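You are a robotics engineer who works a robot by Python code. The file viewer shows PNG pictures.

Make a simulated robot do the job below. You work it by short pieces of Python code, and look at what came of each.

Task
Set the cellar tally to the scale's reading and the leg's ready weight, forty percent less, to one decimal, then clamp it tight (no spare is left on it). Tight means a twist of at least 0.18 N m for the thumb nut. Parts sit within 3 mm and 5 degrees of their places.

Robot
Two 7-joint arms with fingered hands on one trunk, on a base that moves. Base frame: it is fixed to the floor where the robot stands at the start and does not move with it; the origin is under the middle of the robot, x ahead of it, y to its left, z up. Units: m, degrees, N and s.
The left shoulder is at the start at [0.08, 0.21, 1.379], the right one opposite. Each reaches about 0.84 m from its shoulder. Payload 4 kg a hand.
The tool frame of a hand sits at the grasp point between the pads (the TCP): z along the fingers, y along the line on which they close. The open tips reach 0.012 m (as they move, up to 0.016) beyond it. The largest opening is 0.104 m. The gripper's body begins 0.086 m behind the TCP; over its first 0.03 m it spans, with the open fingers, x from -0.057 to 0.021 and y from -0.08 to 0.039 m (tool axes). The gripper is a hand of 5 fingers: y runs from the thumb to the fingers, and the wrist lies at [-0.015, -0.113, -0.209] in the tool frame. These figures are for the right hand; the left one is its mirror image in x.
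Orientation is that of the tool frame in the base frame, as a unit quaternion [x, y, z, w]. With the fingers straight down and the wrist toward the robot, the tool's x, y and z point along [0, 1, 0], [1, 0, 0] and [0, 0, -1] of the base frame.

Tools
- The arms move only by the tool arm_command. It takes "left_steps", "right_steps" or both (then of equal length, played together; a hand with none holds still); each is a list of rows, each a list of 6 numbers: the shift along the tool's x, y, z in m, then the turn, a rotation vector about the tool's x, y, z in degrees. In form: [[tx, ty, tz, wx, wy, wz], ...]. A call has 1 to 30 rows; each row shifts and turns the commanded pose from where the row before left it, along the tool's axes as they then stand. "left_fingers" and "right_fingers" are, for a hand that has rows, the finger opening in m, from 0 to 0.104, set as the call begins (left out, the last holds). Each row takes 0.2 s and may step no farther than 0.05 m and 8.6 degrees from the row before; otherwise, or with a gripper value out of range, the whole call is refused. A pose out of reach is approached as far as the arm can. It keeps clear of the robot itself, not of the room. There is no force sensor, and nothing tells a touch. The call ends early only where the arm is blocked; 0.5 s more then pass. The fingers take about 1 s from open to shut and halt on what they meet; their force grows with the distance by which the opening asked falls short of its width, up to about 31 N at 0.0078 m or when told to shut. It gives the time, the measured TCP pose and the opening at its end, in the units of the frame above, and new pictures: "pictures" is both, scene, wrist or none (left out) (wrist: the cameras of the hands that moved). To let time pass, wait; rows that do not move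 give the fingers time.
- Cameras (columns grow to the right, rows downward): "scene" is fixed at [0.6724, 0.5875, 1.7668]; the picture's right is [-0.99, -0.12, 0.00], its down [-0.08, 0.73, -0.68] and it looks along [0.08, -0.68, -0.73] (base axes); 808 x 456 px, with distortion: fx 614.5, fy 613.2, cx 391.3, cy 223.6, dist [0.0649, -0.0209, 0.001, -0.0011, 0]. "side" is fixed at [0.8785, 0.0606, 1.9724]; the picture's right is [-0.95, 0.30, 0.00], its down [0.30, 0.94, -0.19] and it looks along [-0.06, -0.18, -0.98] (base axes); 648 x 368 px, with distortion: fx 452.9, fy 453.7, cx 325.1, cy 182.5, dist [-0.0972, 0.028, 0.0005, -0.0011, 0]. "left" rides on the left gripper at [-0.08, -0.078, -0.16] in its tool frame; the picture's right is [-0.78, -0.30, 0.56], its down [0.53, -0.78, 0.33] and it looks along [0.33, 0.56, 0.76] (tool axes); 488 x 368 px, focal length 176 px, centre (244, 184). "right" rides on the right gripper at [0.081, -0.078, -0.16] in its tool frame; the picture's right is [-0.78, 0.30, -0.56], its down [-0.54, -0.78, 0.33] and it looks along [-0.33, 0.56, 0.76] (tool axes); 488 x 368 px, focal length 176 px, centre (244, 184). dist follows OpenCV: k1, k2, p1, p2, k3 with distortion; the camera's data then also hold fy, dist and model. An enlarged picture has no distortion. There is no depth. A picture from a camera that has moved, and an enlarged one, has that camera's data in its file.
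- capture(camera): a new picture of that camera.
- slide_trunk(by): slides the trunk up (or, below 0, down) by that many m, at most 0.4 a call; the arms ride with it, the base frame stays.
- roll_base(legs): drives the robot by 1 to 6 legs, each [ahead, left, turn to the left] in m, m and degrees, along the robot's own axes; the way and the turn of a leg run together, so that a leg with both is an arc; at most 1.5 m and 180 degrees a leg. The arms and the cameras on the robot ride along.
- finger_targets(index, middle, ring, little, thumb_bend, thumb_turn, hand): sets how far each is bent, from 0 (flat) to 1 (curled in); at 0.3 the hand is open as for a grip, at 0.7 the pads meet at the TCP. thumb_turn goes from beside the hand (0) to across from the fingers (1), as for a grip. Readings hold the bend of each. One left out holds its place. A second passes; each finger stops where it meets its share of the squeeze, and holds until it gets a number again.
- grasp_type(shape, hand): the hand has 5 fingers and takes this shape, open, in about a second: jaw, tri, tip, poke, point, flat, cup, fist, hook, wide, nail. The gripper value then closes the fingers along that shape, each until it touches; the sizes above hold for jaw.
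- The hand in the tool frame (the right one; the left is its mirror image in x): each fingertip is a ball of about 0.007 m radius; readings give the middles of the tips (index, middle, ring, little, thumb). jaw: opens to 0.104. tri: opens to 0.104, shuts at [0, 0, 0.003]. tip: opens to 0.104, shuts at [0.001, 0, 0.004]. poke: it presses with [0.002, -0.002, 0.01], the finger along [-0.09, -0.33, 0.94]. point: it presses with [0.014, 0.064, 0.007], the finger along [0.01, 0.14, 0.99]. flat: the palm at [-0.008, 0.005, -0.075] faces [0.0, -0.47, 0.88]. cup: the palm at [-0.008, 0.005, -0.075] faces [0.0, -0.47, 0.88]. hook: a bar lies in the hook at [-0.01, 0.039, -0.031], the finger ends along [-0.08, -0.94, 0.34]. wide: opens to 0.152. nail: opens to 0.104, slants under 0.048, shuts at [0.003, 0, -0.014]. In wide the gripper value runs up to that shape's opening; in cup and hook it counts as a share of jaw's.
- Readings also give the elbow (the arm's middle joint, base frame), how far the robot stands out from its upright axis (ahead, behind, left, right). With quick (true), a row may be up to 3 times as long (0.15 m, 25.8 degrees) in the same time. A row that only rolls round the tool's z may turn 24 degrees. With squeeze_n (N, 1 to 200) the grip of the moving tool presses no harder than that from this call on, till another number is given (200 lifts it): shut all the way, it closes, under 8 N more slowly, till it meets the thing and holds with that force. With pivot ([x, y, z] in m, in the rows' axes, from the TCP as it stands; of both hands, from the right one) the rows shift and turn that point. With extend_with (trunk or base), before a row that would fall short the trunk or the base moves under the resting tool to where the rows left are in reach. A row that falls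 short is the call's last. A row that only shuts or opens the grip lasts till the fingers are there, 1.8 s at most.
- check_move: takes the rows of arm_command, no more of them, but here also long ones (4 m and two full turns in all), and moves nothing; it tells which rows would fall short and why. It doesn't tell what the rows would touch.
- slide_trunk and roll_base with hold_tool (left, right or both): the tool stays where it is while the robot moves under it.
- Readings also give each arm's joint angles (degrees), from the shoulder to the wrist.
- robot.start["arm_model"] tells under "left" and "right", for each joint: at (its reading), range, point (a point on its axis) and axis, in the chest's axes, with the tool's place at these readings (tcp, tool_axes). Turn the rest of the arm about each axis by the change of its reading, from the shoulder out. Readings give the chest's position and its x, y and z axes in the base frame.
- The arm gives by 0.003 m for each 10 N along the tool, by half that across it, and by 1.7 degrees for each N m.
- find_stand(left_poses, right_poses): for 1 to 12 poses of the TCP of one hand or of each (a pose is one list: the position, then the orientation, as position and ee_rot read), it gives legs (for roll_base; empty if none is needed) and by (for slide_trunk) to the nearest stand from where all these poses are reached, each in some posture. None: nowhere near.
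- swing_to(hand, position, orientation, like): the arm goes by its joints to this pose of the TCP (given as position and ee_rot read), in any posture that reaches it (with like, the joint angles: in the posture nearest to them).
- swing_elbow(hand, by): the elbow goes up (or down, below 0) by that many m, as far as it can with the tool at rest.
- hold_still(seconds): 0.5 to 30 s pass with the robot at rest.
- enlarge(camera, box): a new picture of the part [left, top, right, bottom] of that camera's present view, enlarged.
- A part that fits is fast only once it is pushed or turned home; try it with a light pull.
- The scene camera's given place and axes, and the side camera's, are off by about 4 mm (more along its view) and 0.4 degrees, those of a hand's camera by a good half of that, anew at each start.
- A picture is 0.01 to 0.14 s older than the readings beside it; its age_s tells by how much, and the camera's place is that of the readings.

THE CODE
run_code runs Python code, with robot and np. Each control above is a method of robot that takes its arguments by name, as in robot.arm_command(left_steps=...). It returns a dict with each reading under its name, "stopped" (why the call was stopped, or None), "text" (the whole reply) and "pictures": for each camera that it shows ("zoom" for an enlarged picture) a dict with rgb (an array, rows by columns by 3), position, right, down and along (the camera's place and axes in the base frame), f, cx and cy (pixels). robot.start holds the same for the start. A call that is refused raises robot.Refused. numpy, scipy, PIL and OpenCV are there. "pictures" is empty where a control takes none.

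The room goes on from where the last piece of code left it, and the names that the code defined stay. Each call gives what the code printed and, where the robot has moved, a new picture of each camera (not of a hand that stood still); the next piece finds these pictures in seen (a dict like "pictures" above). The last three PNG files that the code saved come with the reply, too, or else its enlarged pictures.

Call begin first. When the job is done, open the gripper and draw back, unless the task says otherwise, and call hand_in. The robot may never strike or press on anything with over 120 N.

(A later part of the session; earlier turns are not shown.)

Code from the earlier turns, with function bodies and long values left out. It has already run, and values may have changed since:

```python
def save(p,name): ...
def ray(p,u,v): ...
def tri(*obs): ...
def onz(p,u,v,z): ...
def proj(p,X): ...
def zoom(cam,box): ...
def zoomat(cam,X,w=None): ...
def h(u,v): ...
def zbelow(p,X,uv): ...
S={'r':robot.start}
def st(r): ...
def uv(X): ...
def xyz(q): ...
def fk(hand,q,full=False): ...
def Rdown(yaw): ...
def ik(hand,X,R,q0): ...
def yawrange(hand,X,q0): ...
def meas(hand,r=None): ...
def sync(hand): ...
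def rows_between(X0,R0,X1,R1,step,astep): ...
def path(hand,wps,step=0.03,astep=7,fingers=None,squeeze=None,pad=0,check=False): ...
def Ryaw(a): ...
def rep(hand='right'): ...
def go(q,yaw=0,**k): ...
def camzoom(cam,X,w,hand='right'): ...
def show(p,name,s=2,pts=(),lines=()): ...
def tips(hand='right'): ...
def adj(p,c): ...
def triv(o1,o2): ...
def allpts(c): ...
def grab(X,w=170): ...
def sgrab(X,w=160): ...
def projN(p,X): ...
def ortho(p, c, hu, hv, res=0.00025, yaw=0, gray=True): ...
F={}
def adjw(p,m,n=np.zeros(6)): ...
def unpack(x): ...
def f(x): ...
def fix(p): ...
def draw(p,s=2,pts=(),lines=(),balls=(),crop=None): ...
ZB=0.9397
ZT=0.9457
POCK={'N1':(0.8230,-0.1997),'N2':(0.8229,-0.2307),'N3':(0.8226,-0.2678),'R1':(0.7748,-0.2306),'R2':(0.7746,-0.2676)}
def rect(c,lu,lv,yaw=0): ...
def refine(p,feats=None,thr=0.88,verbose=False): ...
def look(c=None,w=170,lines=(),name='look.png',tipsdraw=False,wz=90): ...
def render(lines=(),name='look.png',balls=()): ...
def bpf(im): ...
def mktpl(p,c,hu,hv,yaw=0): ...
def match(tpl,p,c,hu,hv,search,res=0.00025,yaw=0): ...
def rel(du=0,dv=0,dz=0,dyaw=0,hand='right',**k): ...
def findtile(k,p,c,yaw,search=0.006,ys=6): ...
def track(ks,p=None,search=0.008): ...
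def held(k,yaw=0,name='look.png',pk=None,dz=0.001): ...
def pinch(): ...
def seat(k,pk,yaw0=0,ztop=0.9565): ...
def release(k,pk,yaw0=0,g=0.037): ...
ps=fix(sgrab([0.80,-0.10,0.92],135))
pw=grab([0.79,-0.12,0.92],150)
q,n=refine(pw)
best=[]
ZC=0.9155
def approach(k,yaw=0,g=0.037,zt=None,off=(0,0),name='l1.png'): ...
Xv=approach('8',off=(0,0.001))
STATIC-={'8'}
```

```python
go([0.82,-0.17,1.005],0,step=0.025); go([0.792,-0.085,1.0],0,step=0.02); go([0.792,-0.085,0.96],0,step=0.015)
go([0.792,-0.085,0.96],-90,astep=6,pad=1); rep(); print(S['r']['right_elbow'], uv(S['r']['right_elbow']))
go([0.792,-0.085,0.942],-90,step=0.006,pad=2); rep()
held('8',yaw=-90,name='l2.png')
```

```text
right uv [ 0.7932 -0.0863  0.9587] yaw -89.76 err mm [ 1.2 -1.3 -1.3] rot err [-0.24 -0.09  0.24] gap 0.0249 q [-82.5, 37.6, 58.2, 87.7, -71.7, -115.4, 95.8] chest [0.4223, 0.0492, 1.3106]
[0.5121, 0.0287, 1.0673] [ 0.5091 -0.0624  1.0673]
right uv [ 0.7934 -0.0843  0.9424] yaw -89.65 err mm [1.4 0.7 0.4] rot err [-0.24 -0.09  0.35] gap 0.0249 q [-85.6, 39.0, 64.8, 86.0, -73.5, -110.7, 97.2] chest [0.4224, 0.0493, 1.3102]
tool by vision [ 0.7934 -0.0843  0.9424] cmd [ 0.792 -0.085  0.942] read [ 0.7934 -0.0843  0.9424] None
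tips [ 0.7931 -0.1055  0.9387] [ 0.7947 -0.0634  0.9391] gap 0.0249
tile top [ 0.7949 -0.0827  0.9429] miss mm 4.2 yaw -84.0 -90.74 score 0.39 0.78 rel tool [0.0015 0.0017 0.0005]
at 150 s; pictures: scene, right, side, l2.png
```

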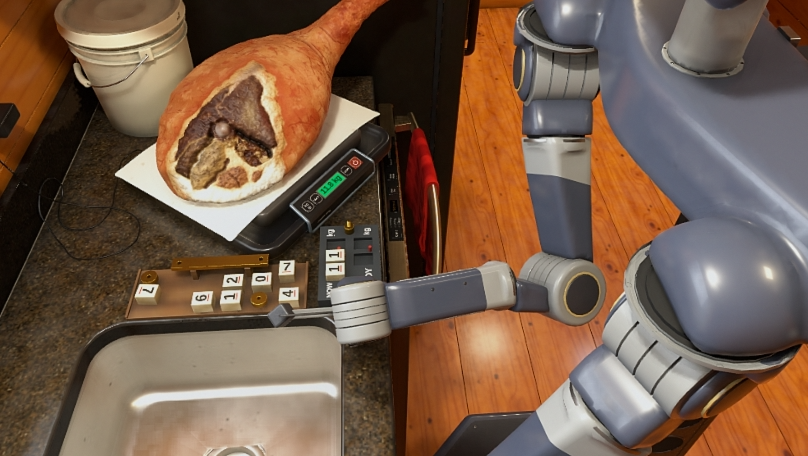

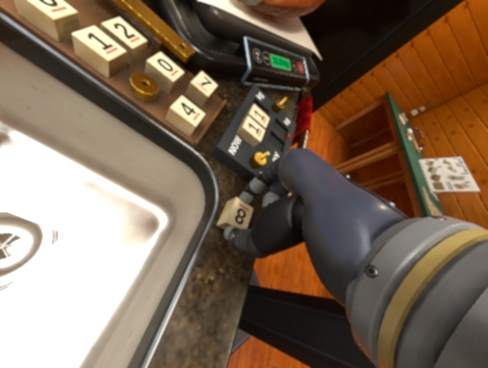

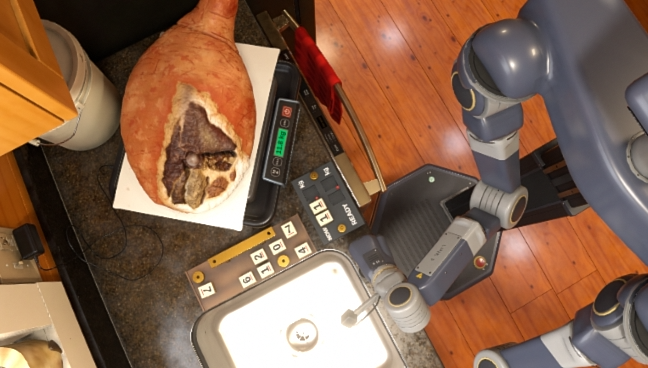

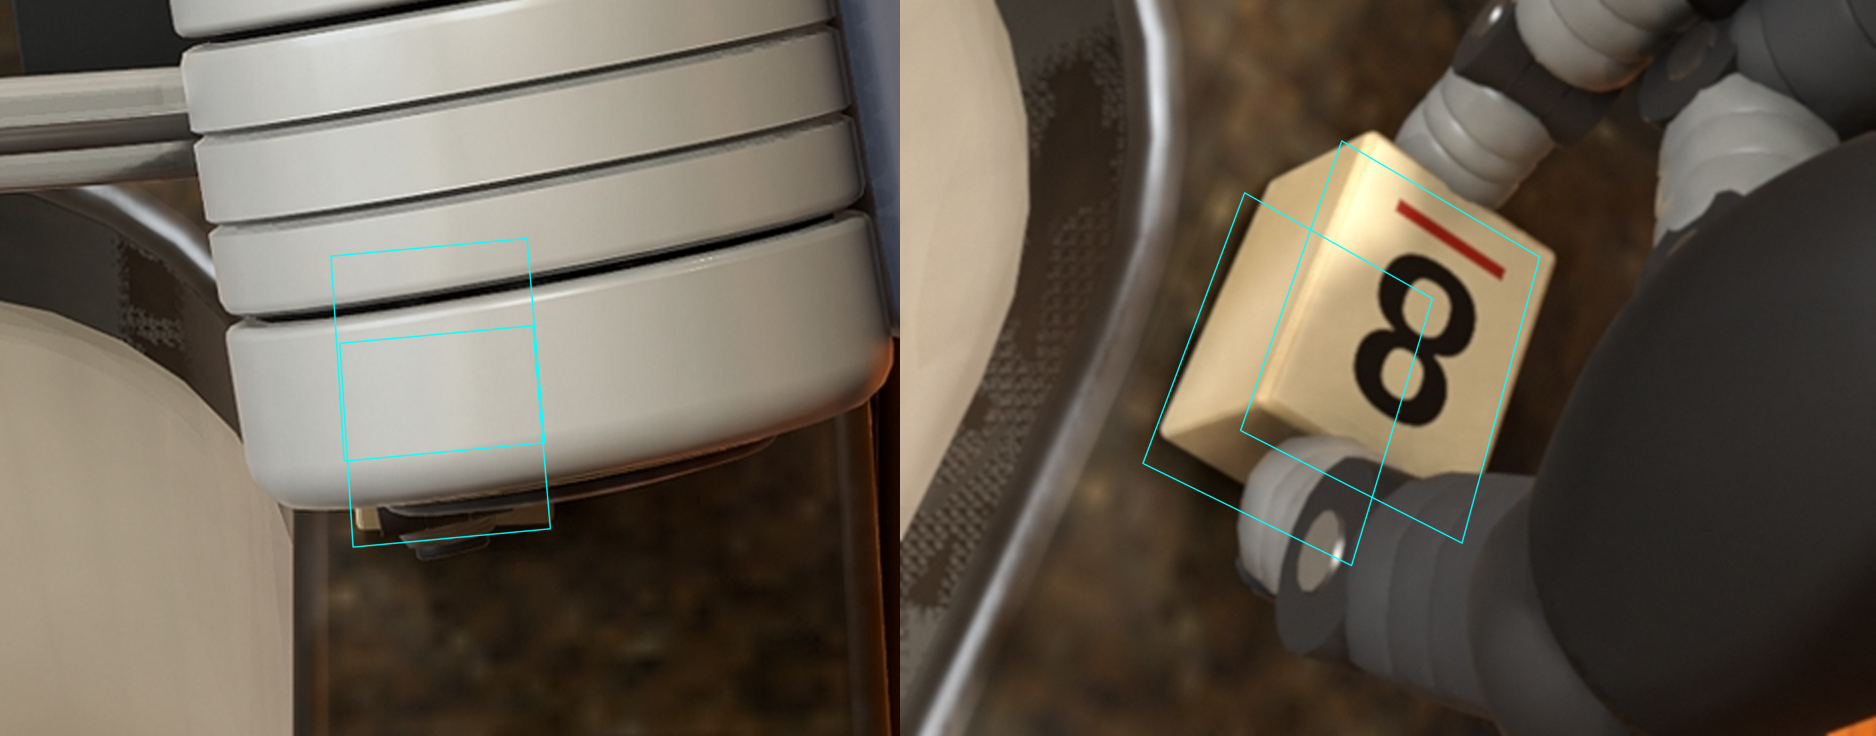

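```python
rel(0,0,-0.007,step=0.002,pad=2); rep(); rel(fingers=0.042,pad=4); rel(0,0,0.012,step=0.004); rel(0,0,0.035,step=0.015)
go([0.792,-0.095,0.99],0,astep=7,pad=1)
F['8']['c']=np.array([0.792,-0.085,ZC+0.0207]); F['8']['yaw']=-90; track(['8'])
go([0.792,-0.085,0.99],90,astep=7,pad=1); rep()
STATIC|={'8'}
Xv=approach('8',yaw=F['8']['yaw']+180,g=0.040); rep()
```

```text
right uv [ 0.7932 -0.0843  0.935 ] yaw -89.65 err mm [1.2 0.7 0. ] rot err [-0.24 -0.09  0.35] gap 0.0274 q [-88.5, 42.8, 72.4, 85.4, -78.2, -105.5, 96.9] chest [0.422, 0.0493, 1.3111]
8 [ 0.7925 -0.0849  0.9362] -88.4 0.98
right uv [ 0.7934 -0.0842  0.9882] yaw 90.13 err mm [ 1.4  0.8 -1.8] rot err [0.   0.   0.13] gap 0.0415 q [-22.6, 17.4, 19.0, 107.0, 35.1, -115.3, -67.7] chest [0.4215, 0.0504, 1.3087]
tool by vision [ 0.7932 -0.0873  0.9523] cmd [ 0.7925 -0.0849  0.9542] read [ 0.7929 -0.0872  0.9523] ['8']
tips [ 0.7924 -0.0603  0.9484] [ 0.7938 -0.1155  0.9493] gap 0.0402
right uv [ 0.7928 -0.0837  0.9525] yaw 91.62 err mm [ 0.9 -1.2 -1.7] rot err [-0.11  0.12  0.02] gap 0.0402 q [-22.7, 13.5, 18.4, 103.2, 35.0, -109.4, -72.4] chest [0.4216, 0.0501, 1.3087]
at 165 s; pictures: scene, right, side, l1.png
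```

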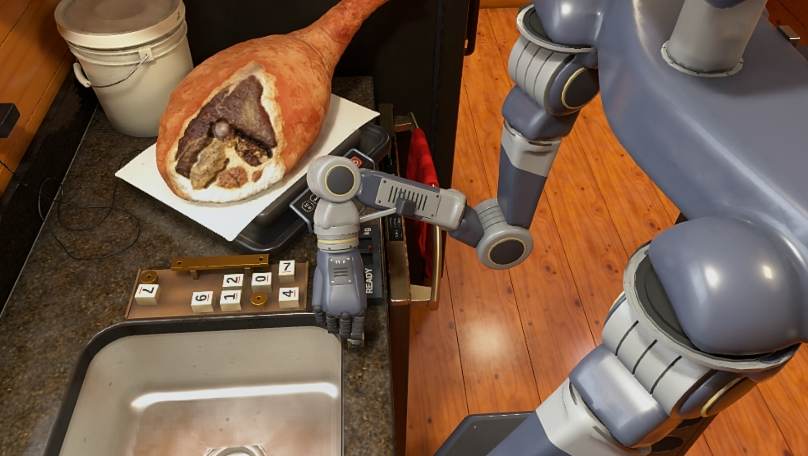

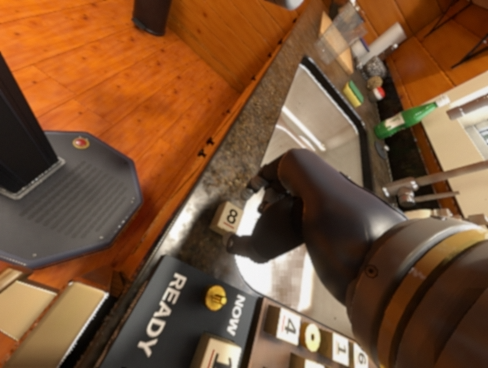

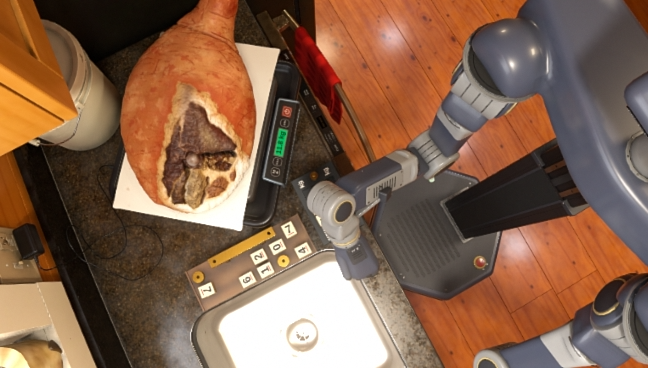

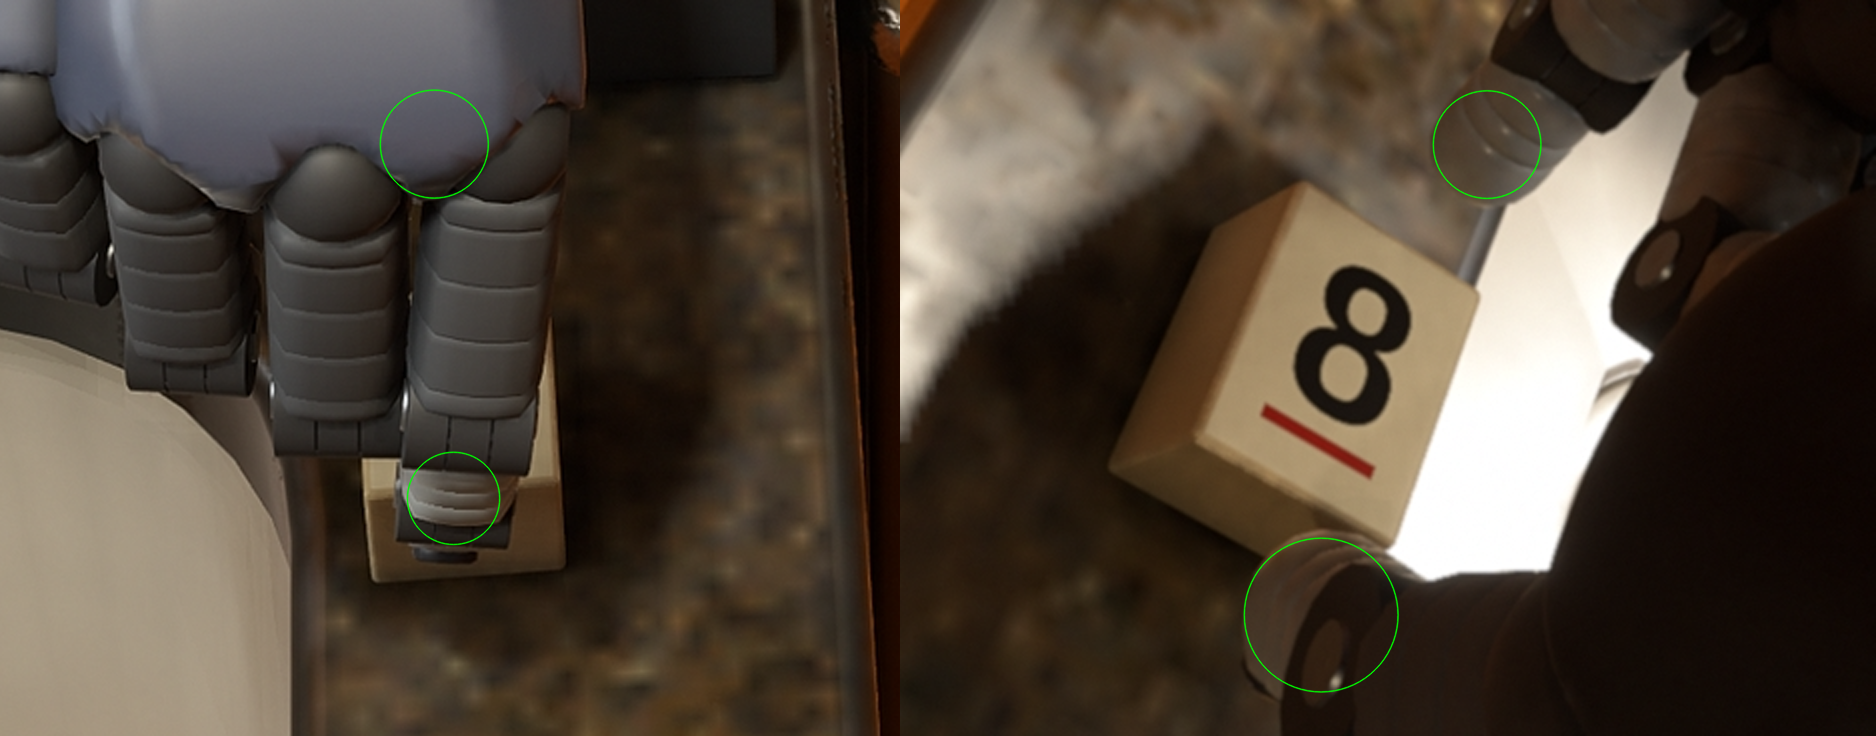

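```python
rel(-0.001,-0.0005,0.9347-0.9523,step=0.003,pad=1); look(tipsdraw=True,c=F['8']['c'],name='l1.png'); STATIC-={'8'}
pinch(); rel(0,0,0.012,step=0.004); rel(0,0,0.02,step=0.01)
go([0.792,-0.085,0.975],0,astep=6); go([0.795,-0.09,1.005],0,step=0.015); go([0.8226,-0.2665,1.005],0,step=0.025); go([0.8226,-0.2665,0.978],0,step=0.01,pad=2); rep()
held('8',yaw=180,pk='N3',name='l2.png')
```

```text
tool by vision [ 0.7919 -0.0853  0.9344] cmd [ 0.7909 -0.083   0.9366] read [ 0.7916 -0.0838  0.9346] ['8']
tips [ 0.7911 -0.0583  0.9305] [ 0.7926 -0.1135  0.9314] gap 0.0402
gap 0.0262
right uv [ 0.8249 -0.2663  0.9765] yaw -0.06 err mm [ 2.3  0.2 -1.5] rot err [ 0.01  0.16 -0.06] gap 0.0261 q [-12.9, -2.9, 25.1, 124.5, 8.0, -85.5, -9.3] chest [0.4214, 0.0496, 1.3087]
tool by vision [ 0.8246 -0.2651  0.9766] cmd [ 0.8226 -0.2665  0.978 ] read [ 0.8249 -0.2663  0.9765] ['W', 'kg2', '1b', 'NO', 'DY', '1a']
tips [ 0.8434 -0.2657  0.9726] [ 0.8022 -0.265   0.9735] gap 0.0261
tile top [ 0.8225 -0.2681  0.9786] miss mm 0.12 yaw 180.03 179.57 score 0.98 0.95 rel tool [-0.0021 -0.0029  0.002 ]
to pocket mm [0.11 0.29] bottom above board 18.2
at 179 s; pictures: scene, right, side, l1.png, l2.png
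```

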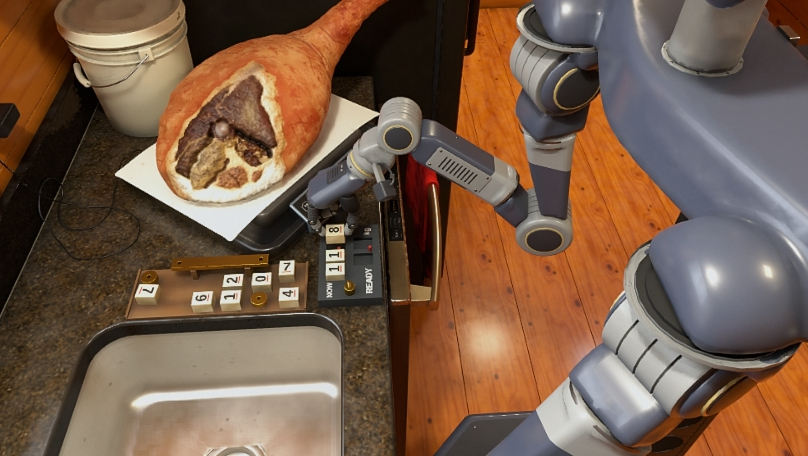

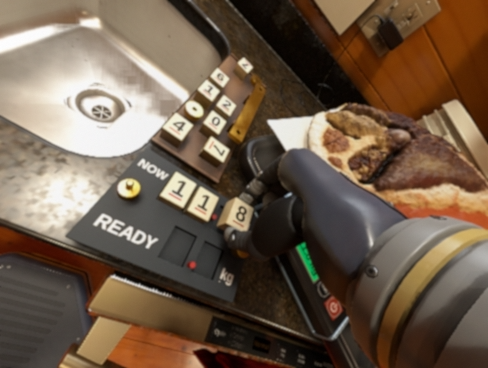

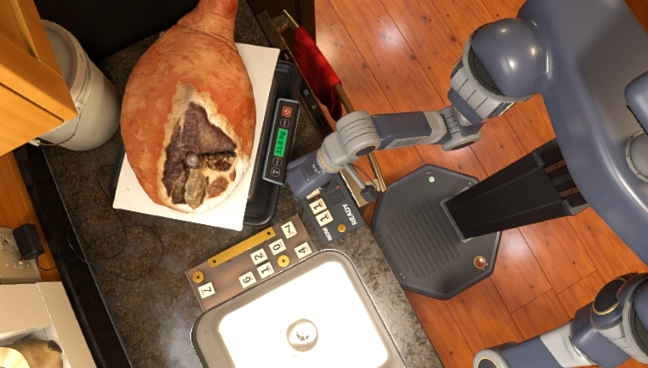

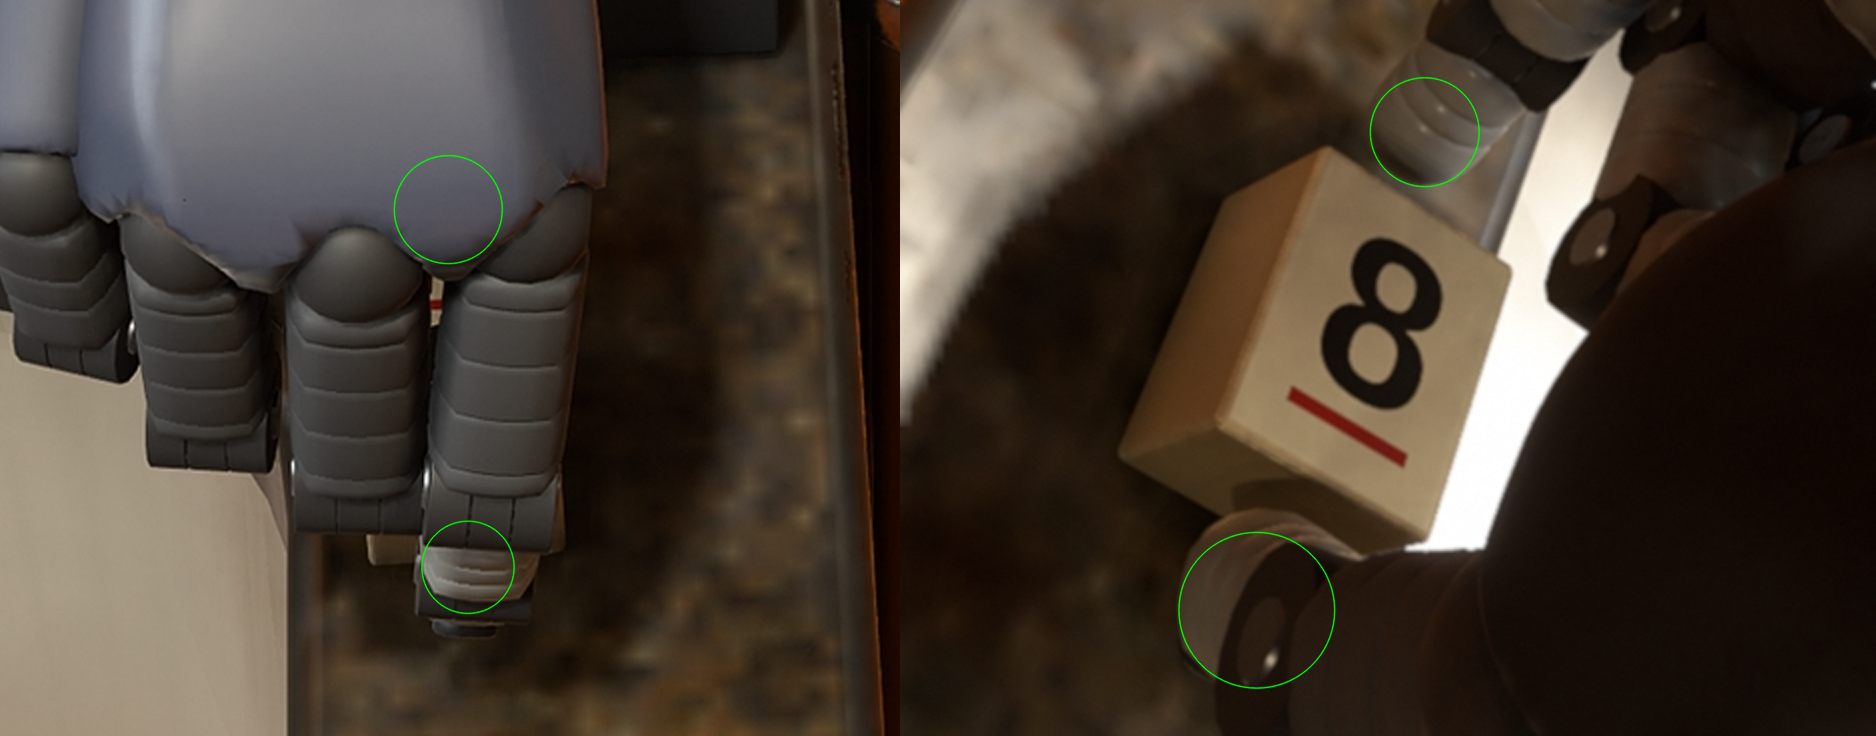

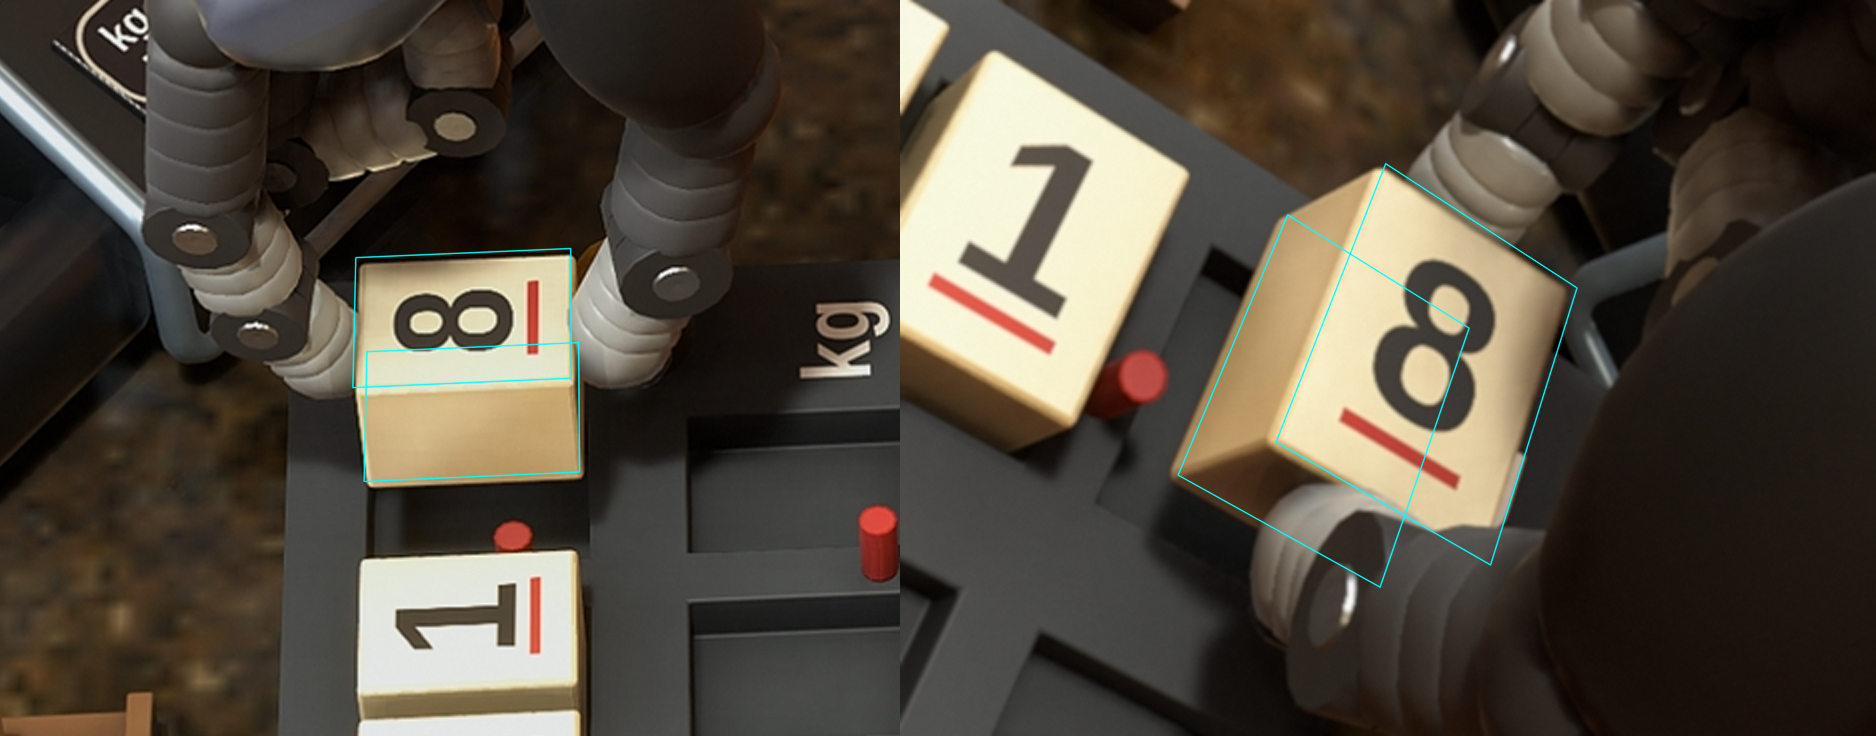

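```python
POCK['N3x']=(0.8226+0.0003,-0.2678-0.0008)
seat('8','N3x',yaw0=180)
```

```text
tool by vision [ 0.822  -0.2666  0.9593] cmd [ 0.823  -0.267   0.9613] read [ 0.823  -0.2662  0.9596] ['W', 'kg2', '1b', 'DY', '1a']
tips [ 0.8408 -0.2671  0.9553] [ 0.7996 -0.2664  0.9561] gap 0.0261
tile top [ 0.8225 -0.2678  0.9626] miss mm 0.14 yaw 180.08 179.59 score 0.97 0.95 rel tool [ 0.0005 -0.0012  0.0033]
to pocket mm [ 0.39 -0.84] bottom above board 2.2
tool by vision [ 0.8243 -0.2686  0.9601] cmd [ 0.8234 -0.2678  0.9606] read [ 0.8241 -0.2686  0.9598] ['W', 'kg2', '1b', 'DY', '1a']
tips [ 0.8431 -0.269   0.9562] [ 0.8019 -0.2686  0.9569] gap 0.0261
tile top [ 0.8233 -0.2689  0.962 ] miss mm 0.14 yaw 180.57 180.05 score 0.97 0.95 rel tool [-0.0011 -0.0003  0.0019]
to pocket mm [-0.38  0.32] bottom above board 1.6
tool by vision [ 0.8241 -0.2672  0.959 ] cmd [ 0.823  -0.2675  0.9605] read [ 0.8229 -0.2675  0.9595] ['W', 'kg2', '1b', 'DY', '1a']
tips [ 0.8428 -0.2677  0.955 ] [ 0.8016 -0.267   0.9559] gap 0.0261
tile top [ 0.8223 -0.2691  0.9622] miss mm 0.13 yaw 181.35 180.8 score 0.97 0.95 rel tool [-0.0018 -0.002   0.0032]
to pocket mm [0.62 0.53] bottom above board 1.8
tool by vision [ 0.8252 -0.2664  0.9585] cmd [ 0.8236 -0.267   0.9602] read [ 0.8252 -0.2663  0.9588] ['W', 'kg2', '1b', 'DY', '1a']
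tips [ 0.8439 -0.2673  0.9545] [ 0.8027 -0.2659  0.9554] gap 0.0261
tile top [ 0.8238 -0.2677  0.962 ] miss mm 0.11 yaw 180.27 179.89 score 0.98 0.96 rel tool [-0.0013 -0.0012  0.0035]
to pocket mm [-0.92 -0.93] bottom above board 1.6
Traceback (most recent call last):
  File "code43", line 3, in <module>
    seat('8','N3x',yaw0=180)
    ~~~~^^^^^^^^^^^^^^^^^^^^
  File "code37", line 8, in seat
    if np.abs(d).max()>0.0006: raise RuntimeError('not aligned')
                               ^^^^^^^^^^^^^^^^^^^^^^^^^^^^^^^^^
RuntimeError: not aligned
at 185 s; pictures: scene, right, side, l1.png
```

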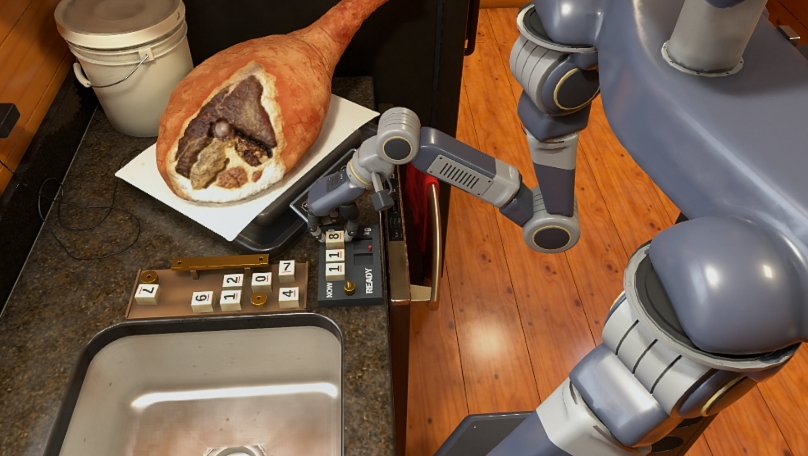

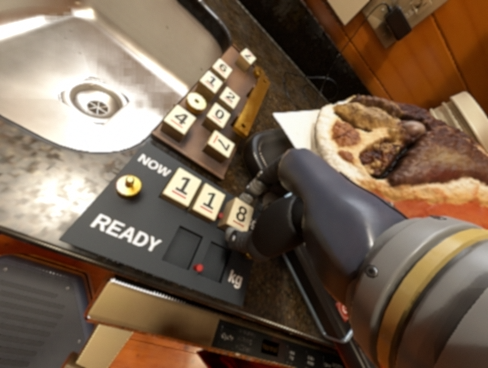

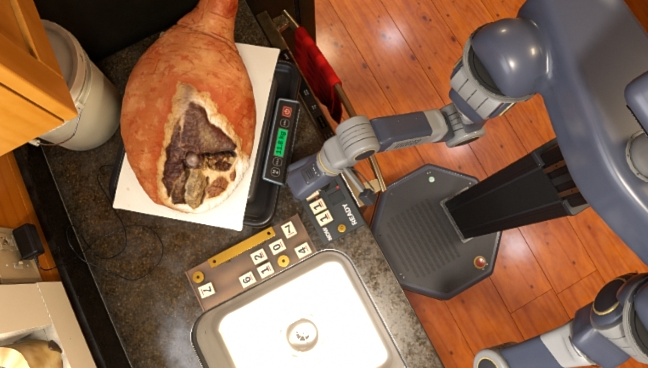

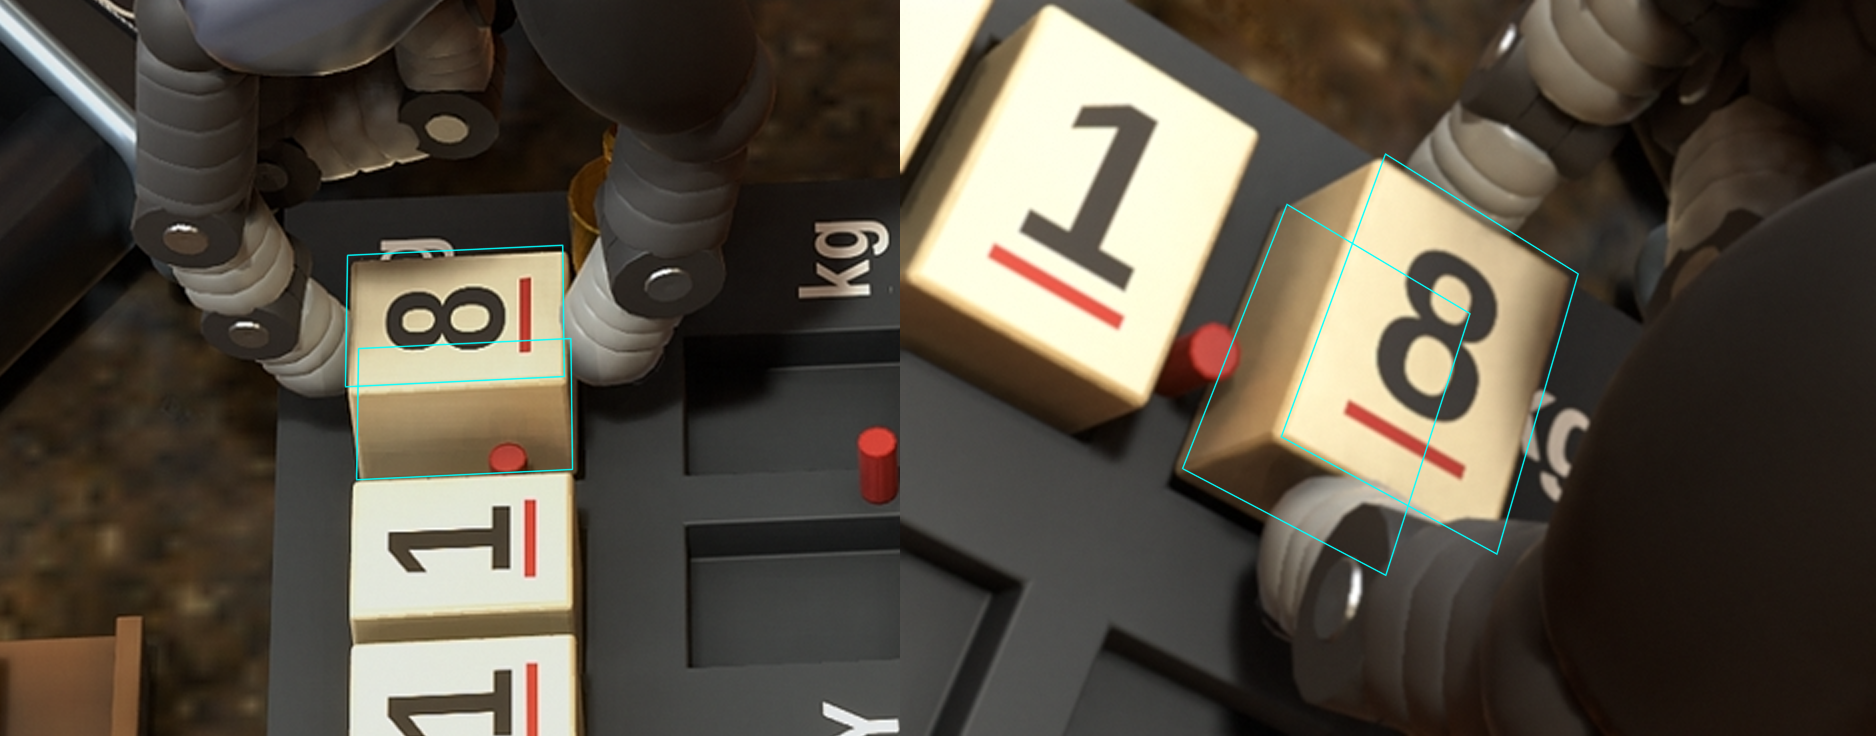

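```python
def seat(k,pk,yaw0=0,ztop=0.9565,n=7):
    for it in range(n):
        c,a=S['tile']; d=np.array(POCK[pk])-c[:2]; hb=c[2]-0.0207-ZB
        if np.abs(d).max()<0.0004 and abs(a-yaw0+0.1)<0.8 and hb<0.003: break
        g=1.0 if hb>0.004 else 0.5
        rel(g*d[0],g*d[1],0,g*(-0.1-(a-yaw0)),step=0.004,pad=0 if hb>0.004 else 2)
        if hb>0.004: rel(0,0,0.0018-hb,step=0.003,pad=2)
        held(k,yaw=yaw0,pk=pk,name='l1.png')
    c,a=S['tile']; d=np.array(POCK[pk])-c[:2]
    if np.abs(d).max()>0.0006: raise RuntimeError('not aligned')
    rel(0,0,ztop-c[2],step=0.0015,pad=2); held(k,yaw=yaw0,pk=pk,name='l2.png'); rep()
seat('8','N3x',yaw0=180)
```

```text
tool by vision [ 0.8251 -0.267   0.958 ] cmd [ 0.8232 -0.2675  0.9602] read [ 0.8251 -0.2668  0.9583] ['W', 'kg2', '1b', 'DY', '1a']
tips [ 0.8439 -0.2678  0.954 ] [ 0.8027 -0.2665  0.9549] gap 0.0261
tile top [ 0.8237 -0.2682  0.9616] miss mm 0.13 yaw 180.42 179.85 score 0.98 0.95 rel tool [-0.0014 -0.0012  0.0035]
to pocket mm [-0.83 -0.41] bottom above board 1.2
tool by vision [ 0.8237 -0.2662  0.9604] cmd [ 0.8228 -0.2677  0.9602] read [ 0.8236 -0.2669  0.9603] ['W', 'kg2', '1b', 'DY', '1a']
tips [ 0.8425 -0.2673  0.9565] [ 0.8013 -0.2655  0.9572] gap 0.0267
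tile top [ 0.8226 -0.2686  0.9616] miss mm 0.12 yaw 178.43 177.95 score 0.98 0.95 rel tool [-0.0011 -0.0023  0.0012]
to pocket mm [ 0.32 -0.04] bottom above board 1.2
tool by vision [ 0.8243 -0.2673  0.9606] cmd [ 0.8229 -0.2677  0.9602] read [ 0.8238 -0.2669  0.9607] ['W', 'kg2', '1b', 'DY', '1a']
tips [ 0.8431 -0.268   0.9568] [ 0.8019 -0.2669  0.9573] gap 0.0267
tile top [ 0.8228 -0.2687  0.962 ] miss mm 0.15 yaw 179.4 178.71 score 0.97 0.95 rel tool [-0.0014 -0.0014  0.0014]
to pocket mm [0.09 0.08] bottom above board 1.6
tool by vision [ 0.8227 -0.2676  0.9597] cmd [ 0.823  -0.2676  0.9602] read [ 0.8236 -0.2674  0.9602] ['W', 'kg2', '1b', 'DY', '1a']
tips [ 0.8415 -0.2682  0.9558] [ 0.8003 -0.2674  0.9565] gap 0.0267
tile top [ 0.8227 -0.2692  0.9614] miss mm 0.12 yaw 179.85 179.27 score 0.98 0.95 rel tool [-0.0001 -0.0017  0.0017]
to pocket mm [0.24 0.64] bottom above board 1.0
tool by vision [ 0.8235 -0.2657  0.9613] cmd [ 0.8231 -0.2673  0.9602] read [ 0.8236 -0.2667  0.9608] ['W', 'kg2', '1b', 'DY', '1a']
tips [ 0.8423 -0.2663  0.9575] [ 0.8011 -0.2655  0.9581] gap 0.0267
tile top [ 0.8227 -0.2686  0.9621] miss mm 0.08 yaw 179.71 179.35 score 0.98 0.96 rel tool [-0.0008 -0.0029  0.0007]
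to pocket mm [ 0.23 -0.03] bottom above board 1.7
tool by vision [ 0.8252 -0.2675  0.9517] cmd [ 0.8231 -0.2673  0.9547] read [ 0.8251 -0.2677  0.9513] ['W', '1b', 'DY', '1a']
tips [ 0.844  -0.2681  0.9478] [ 0.8028 -0.2674  0.9484] gap 0.0267
tile top [ 0.8229 -0.2684  0.9553] miss mm 0.09 yaw 180.04 179.66 score 0.97 0.96 rel tool [-0.0023 -0.0008  0.0037]
to pocket mm [-0.04 -0.24] bottom above board -5.1
right uv [ 0.8251 -0.2677  0.9513] yaw -0.22 err mm [ 2.1 -0.3 -3.4] rot err [-0.25 -0.06 -0.04] gap 0.0267 q [-13.1, -6.5, 24.1, 121.9, 8.2, -79.2, -8.2] chest [0.4214, 0.0496, 1.3087]
at 190 s; pictures: scene, right, side, l1.png, l2.png
```

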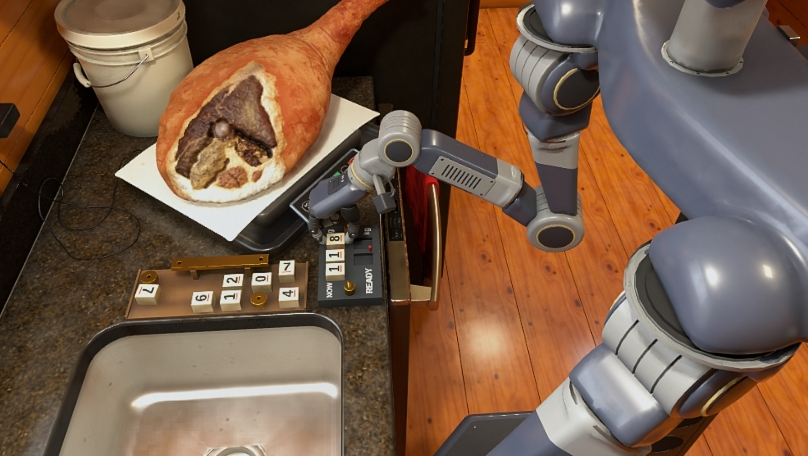

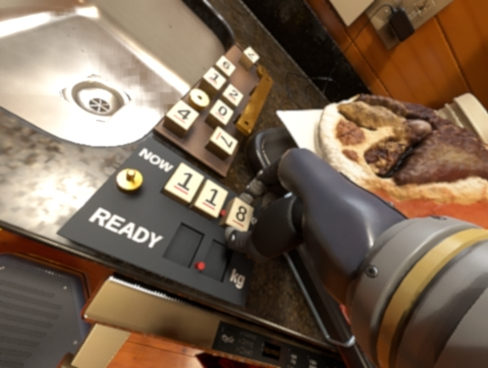

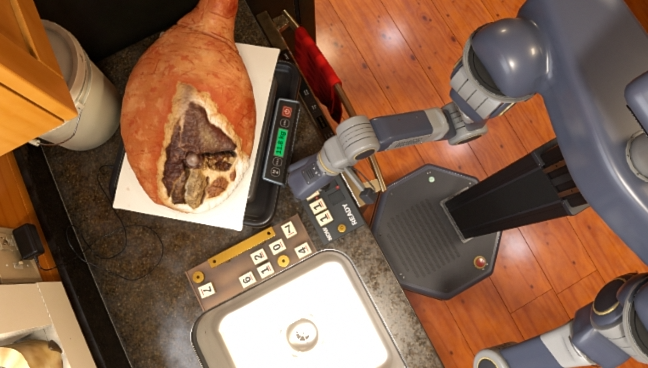

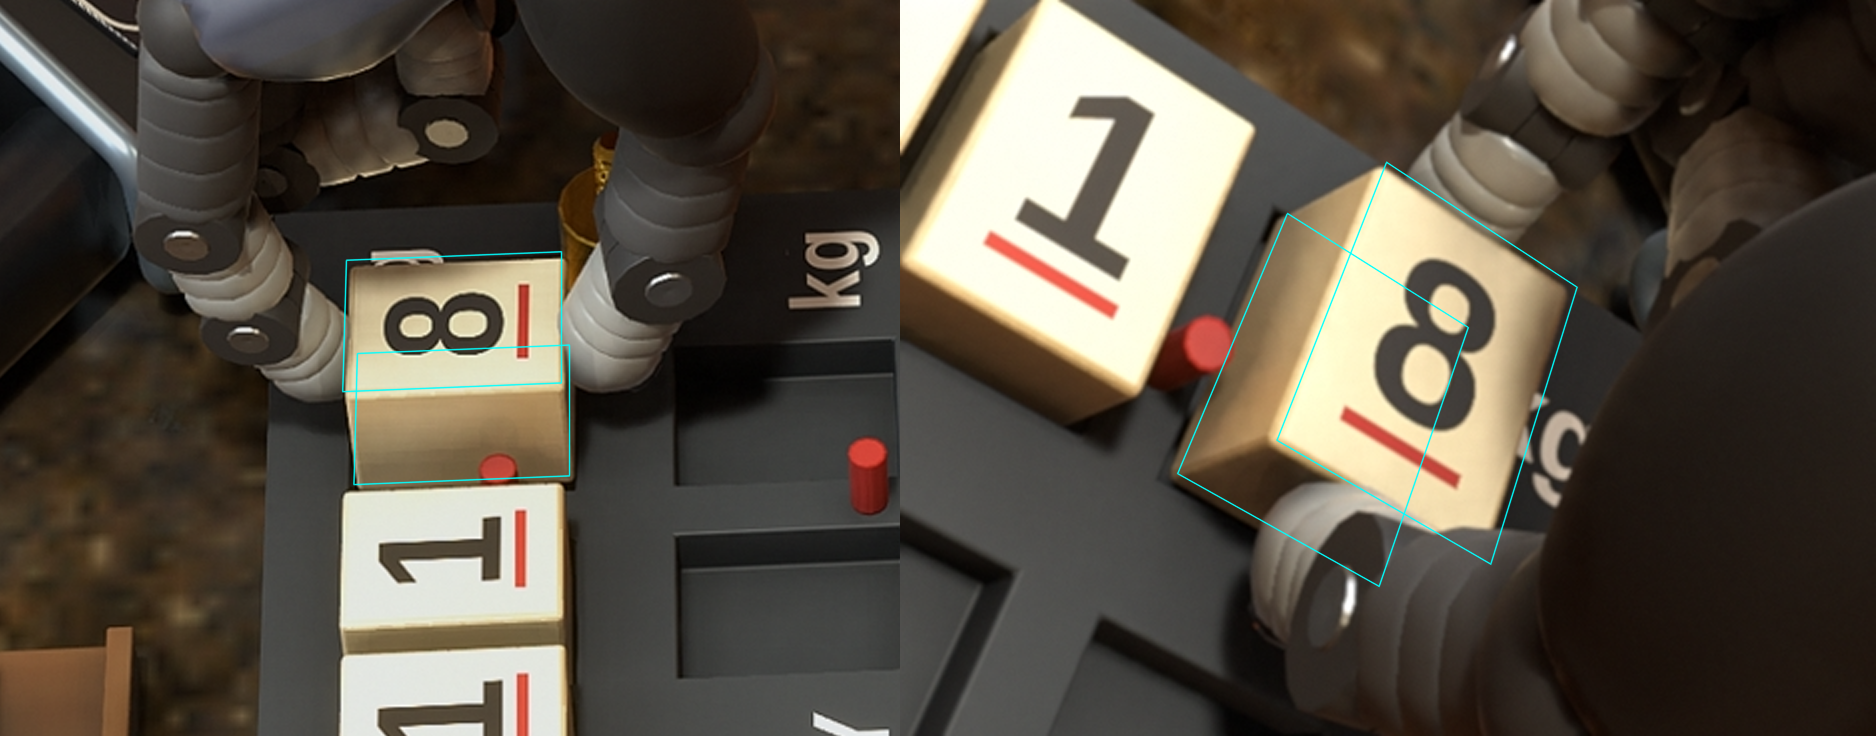

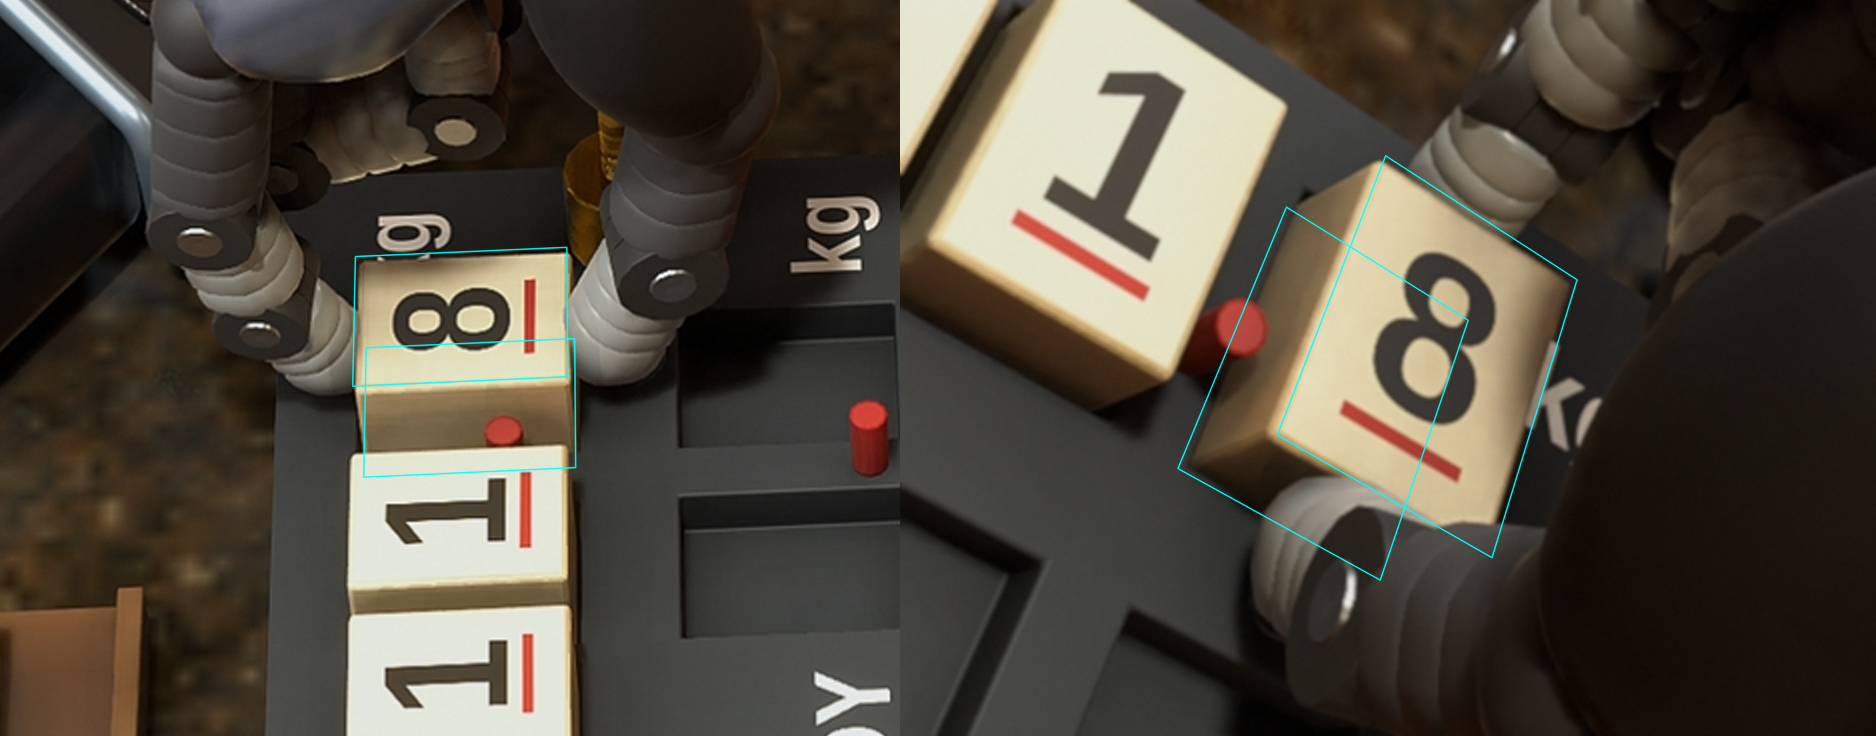

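```python
rel(0,0,-0.001,pad=1); release('8','N3x',180)
go([0.90,-0.17,1.01],0); st(robot.grasp_type(shape='poke',hand='right'))
go([1.036,-0.137,0.99],0,pad=1); go([1.036,-0.137,0.964],0,step=0.008,pad=2); track(['6','1c']); STATIC-={'6'}
ps,pz,q=look(tipsdraw=True,c=[1.03,-0.15,0.95],name='l1.png')
```

```text
tool by vision [ 0.8244 -0.2673  0.952 ] cmd [ 0.8231 -0.2673  0.9537] read [ 0.8248 -0.2681  0.9515] ['kg2', '1b', 'DY', '1a']
tips [ 0.8509 -0.2681  0.9468] [ 0.7986 -0.267   0.9489] gap 0.0362
tile top [ 0.8228 -0.2689  0.9532] miss mm 0.08 yaw 180.62 180.13 score 0.98 0.96 rel tool [-0.0016 -0.0016  0.0012]
to pocket mm [0.07 0.31] bottom above board -7.2
6 [ 1.0382 -0.1597  0.9457] -1.3 0.27
1c [ 0.9931 -0.1592  0.9457] 0.1 0.95
tool by vision [ 1.0357 -0.1365  0.9601] cmd [ 1.036 -0.137  0.964] read [ 1.0358 -0.1367  0.9598] ['2', '1c']
tips [ 1.0356 -0.1352  0.9569] [ 1.0324 -0.131   1.0011] gap 0.0
at 201 s; pictures: scene, right, side, l2.png, l1.png
```

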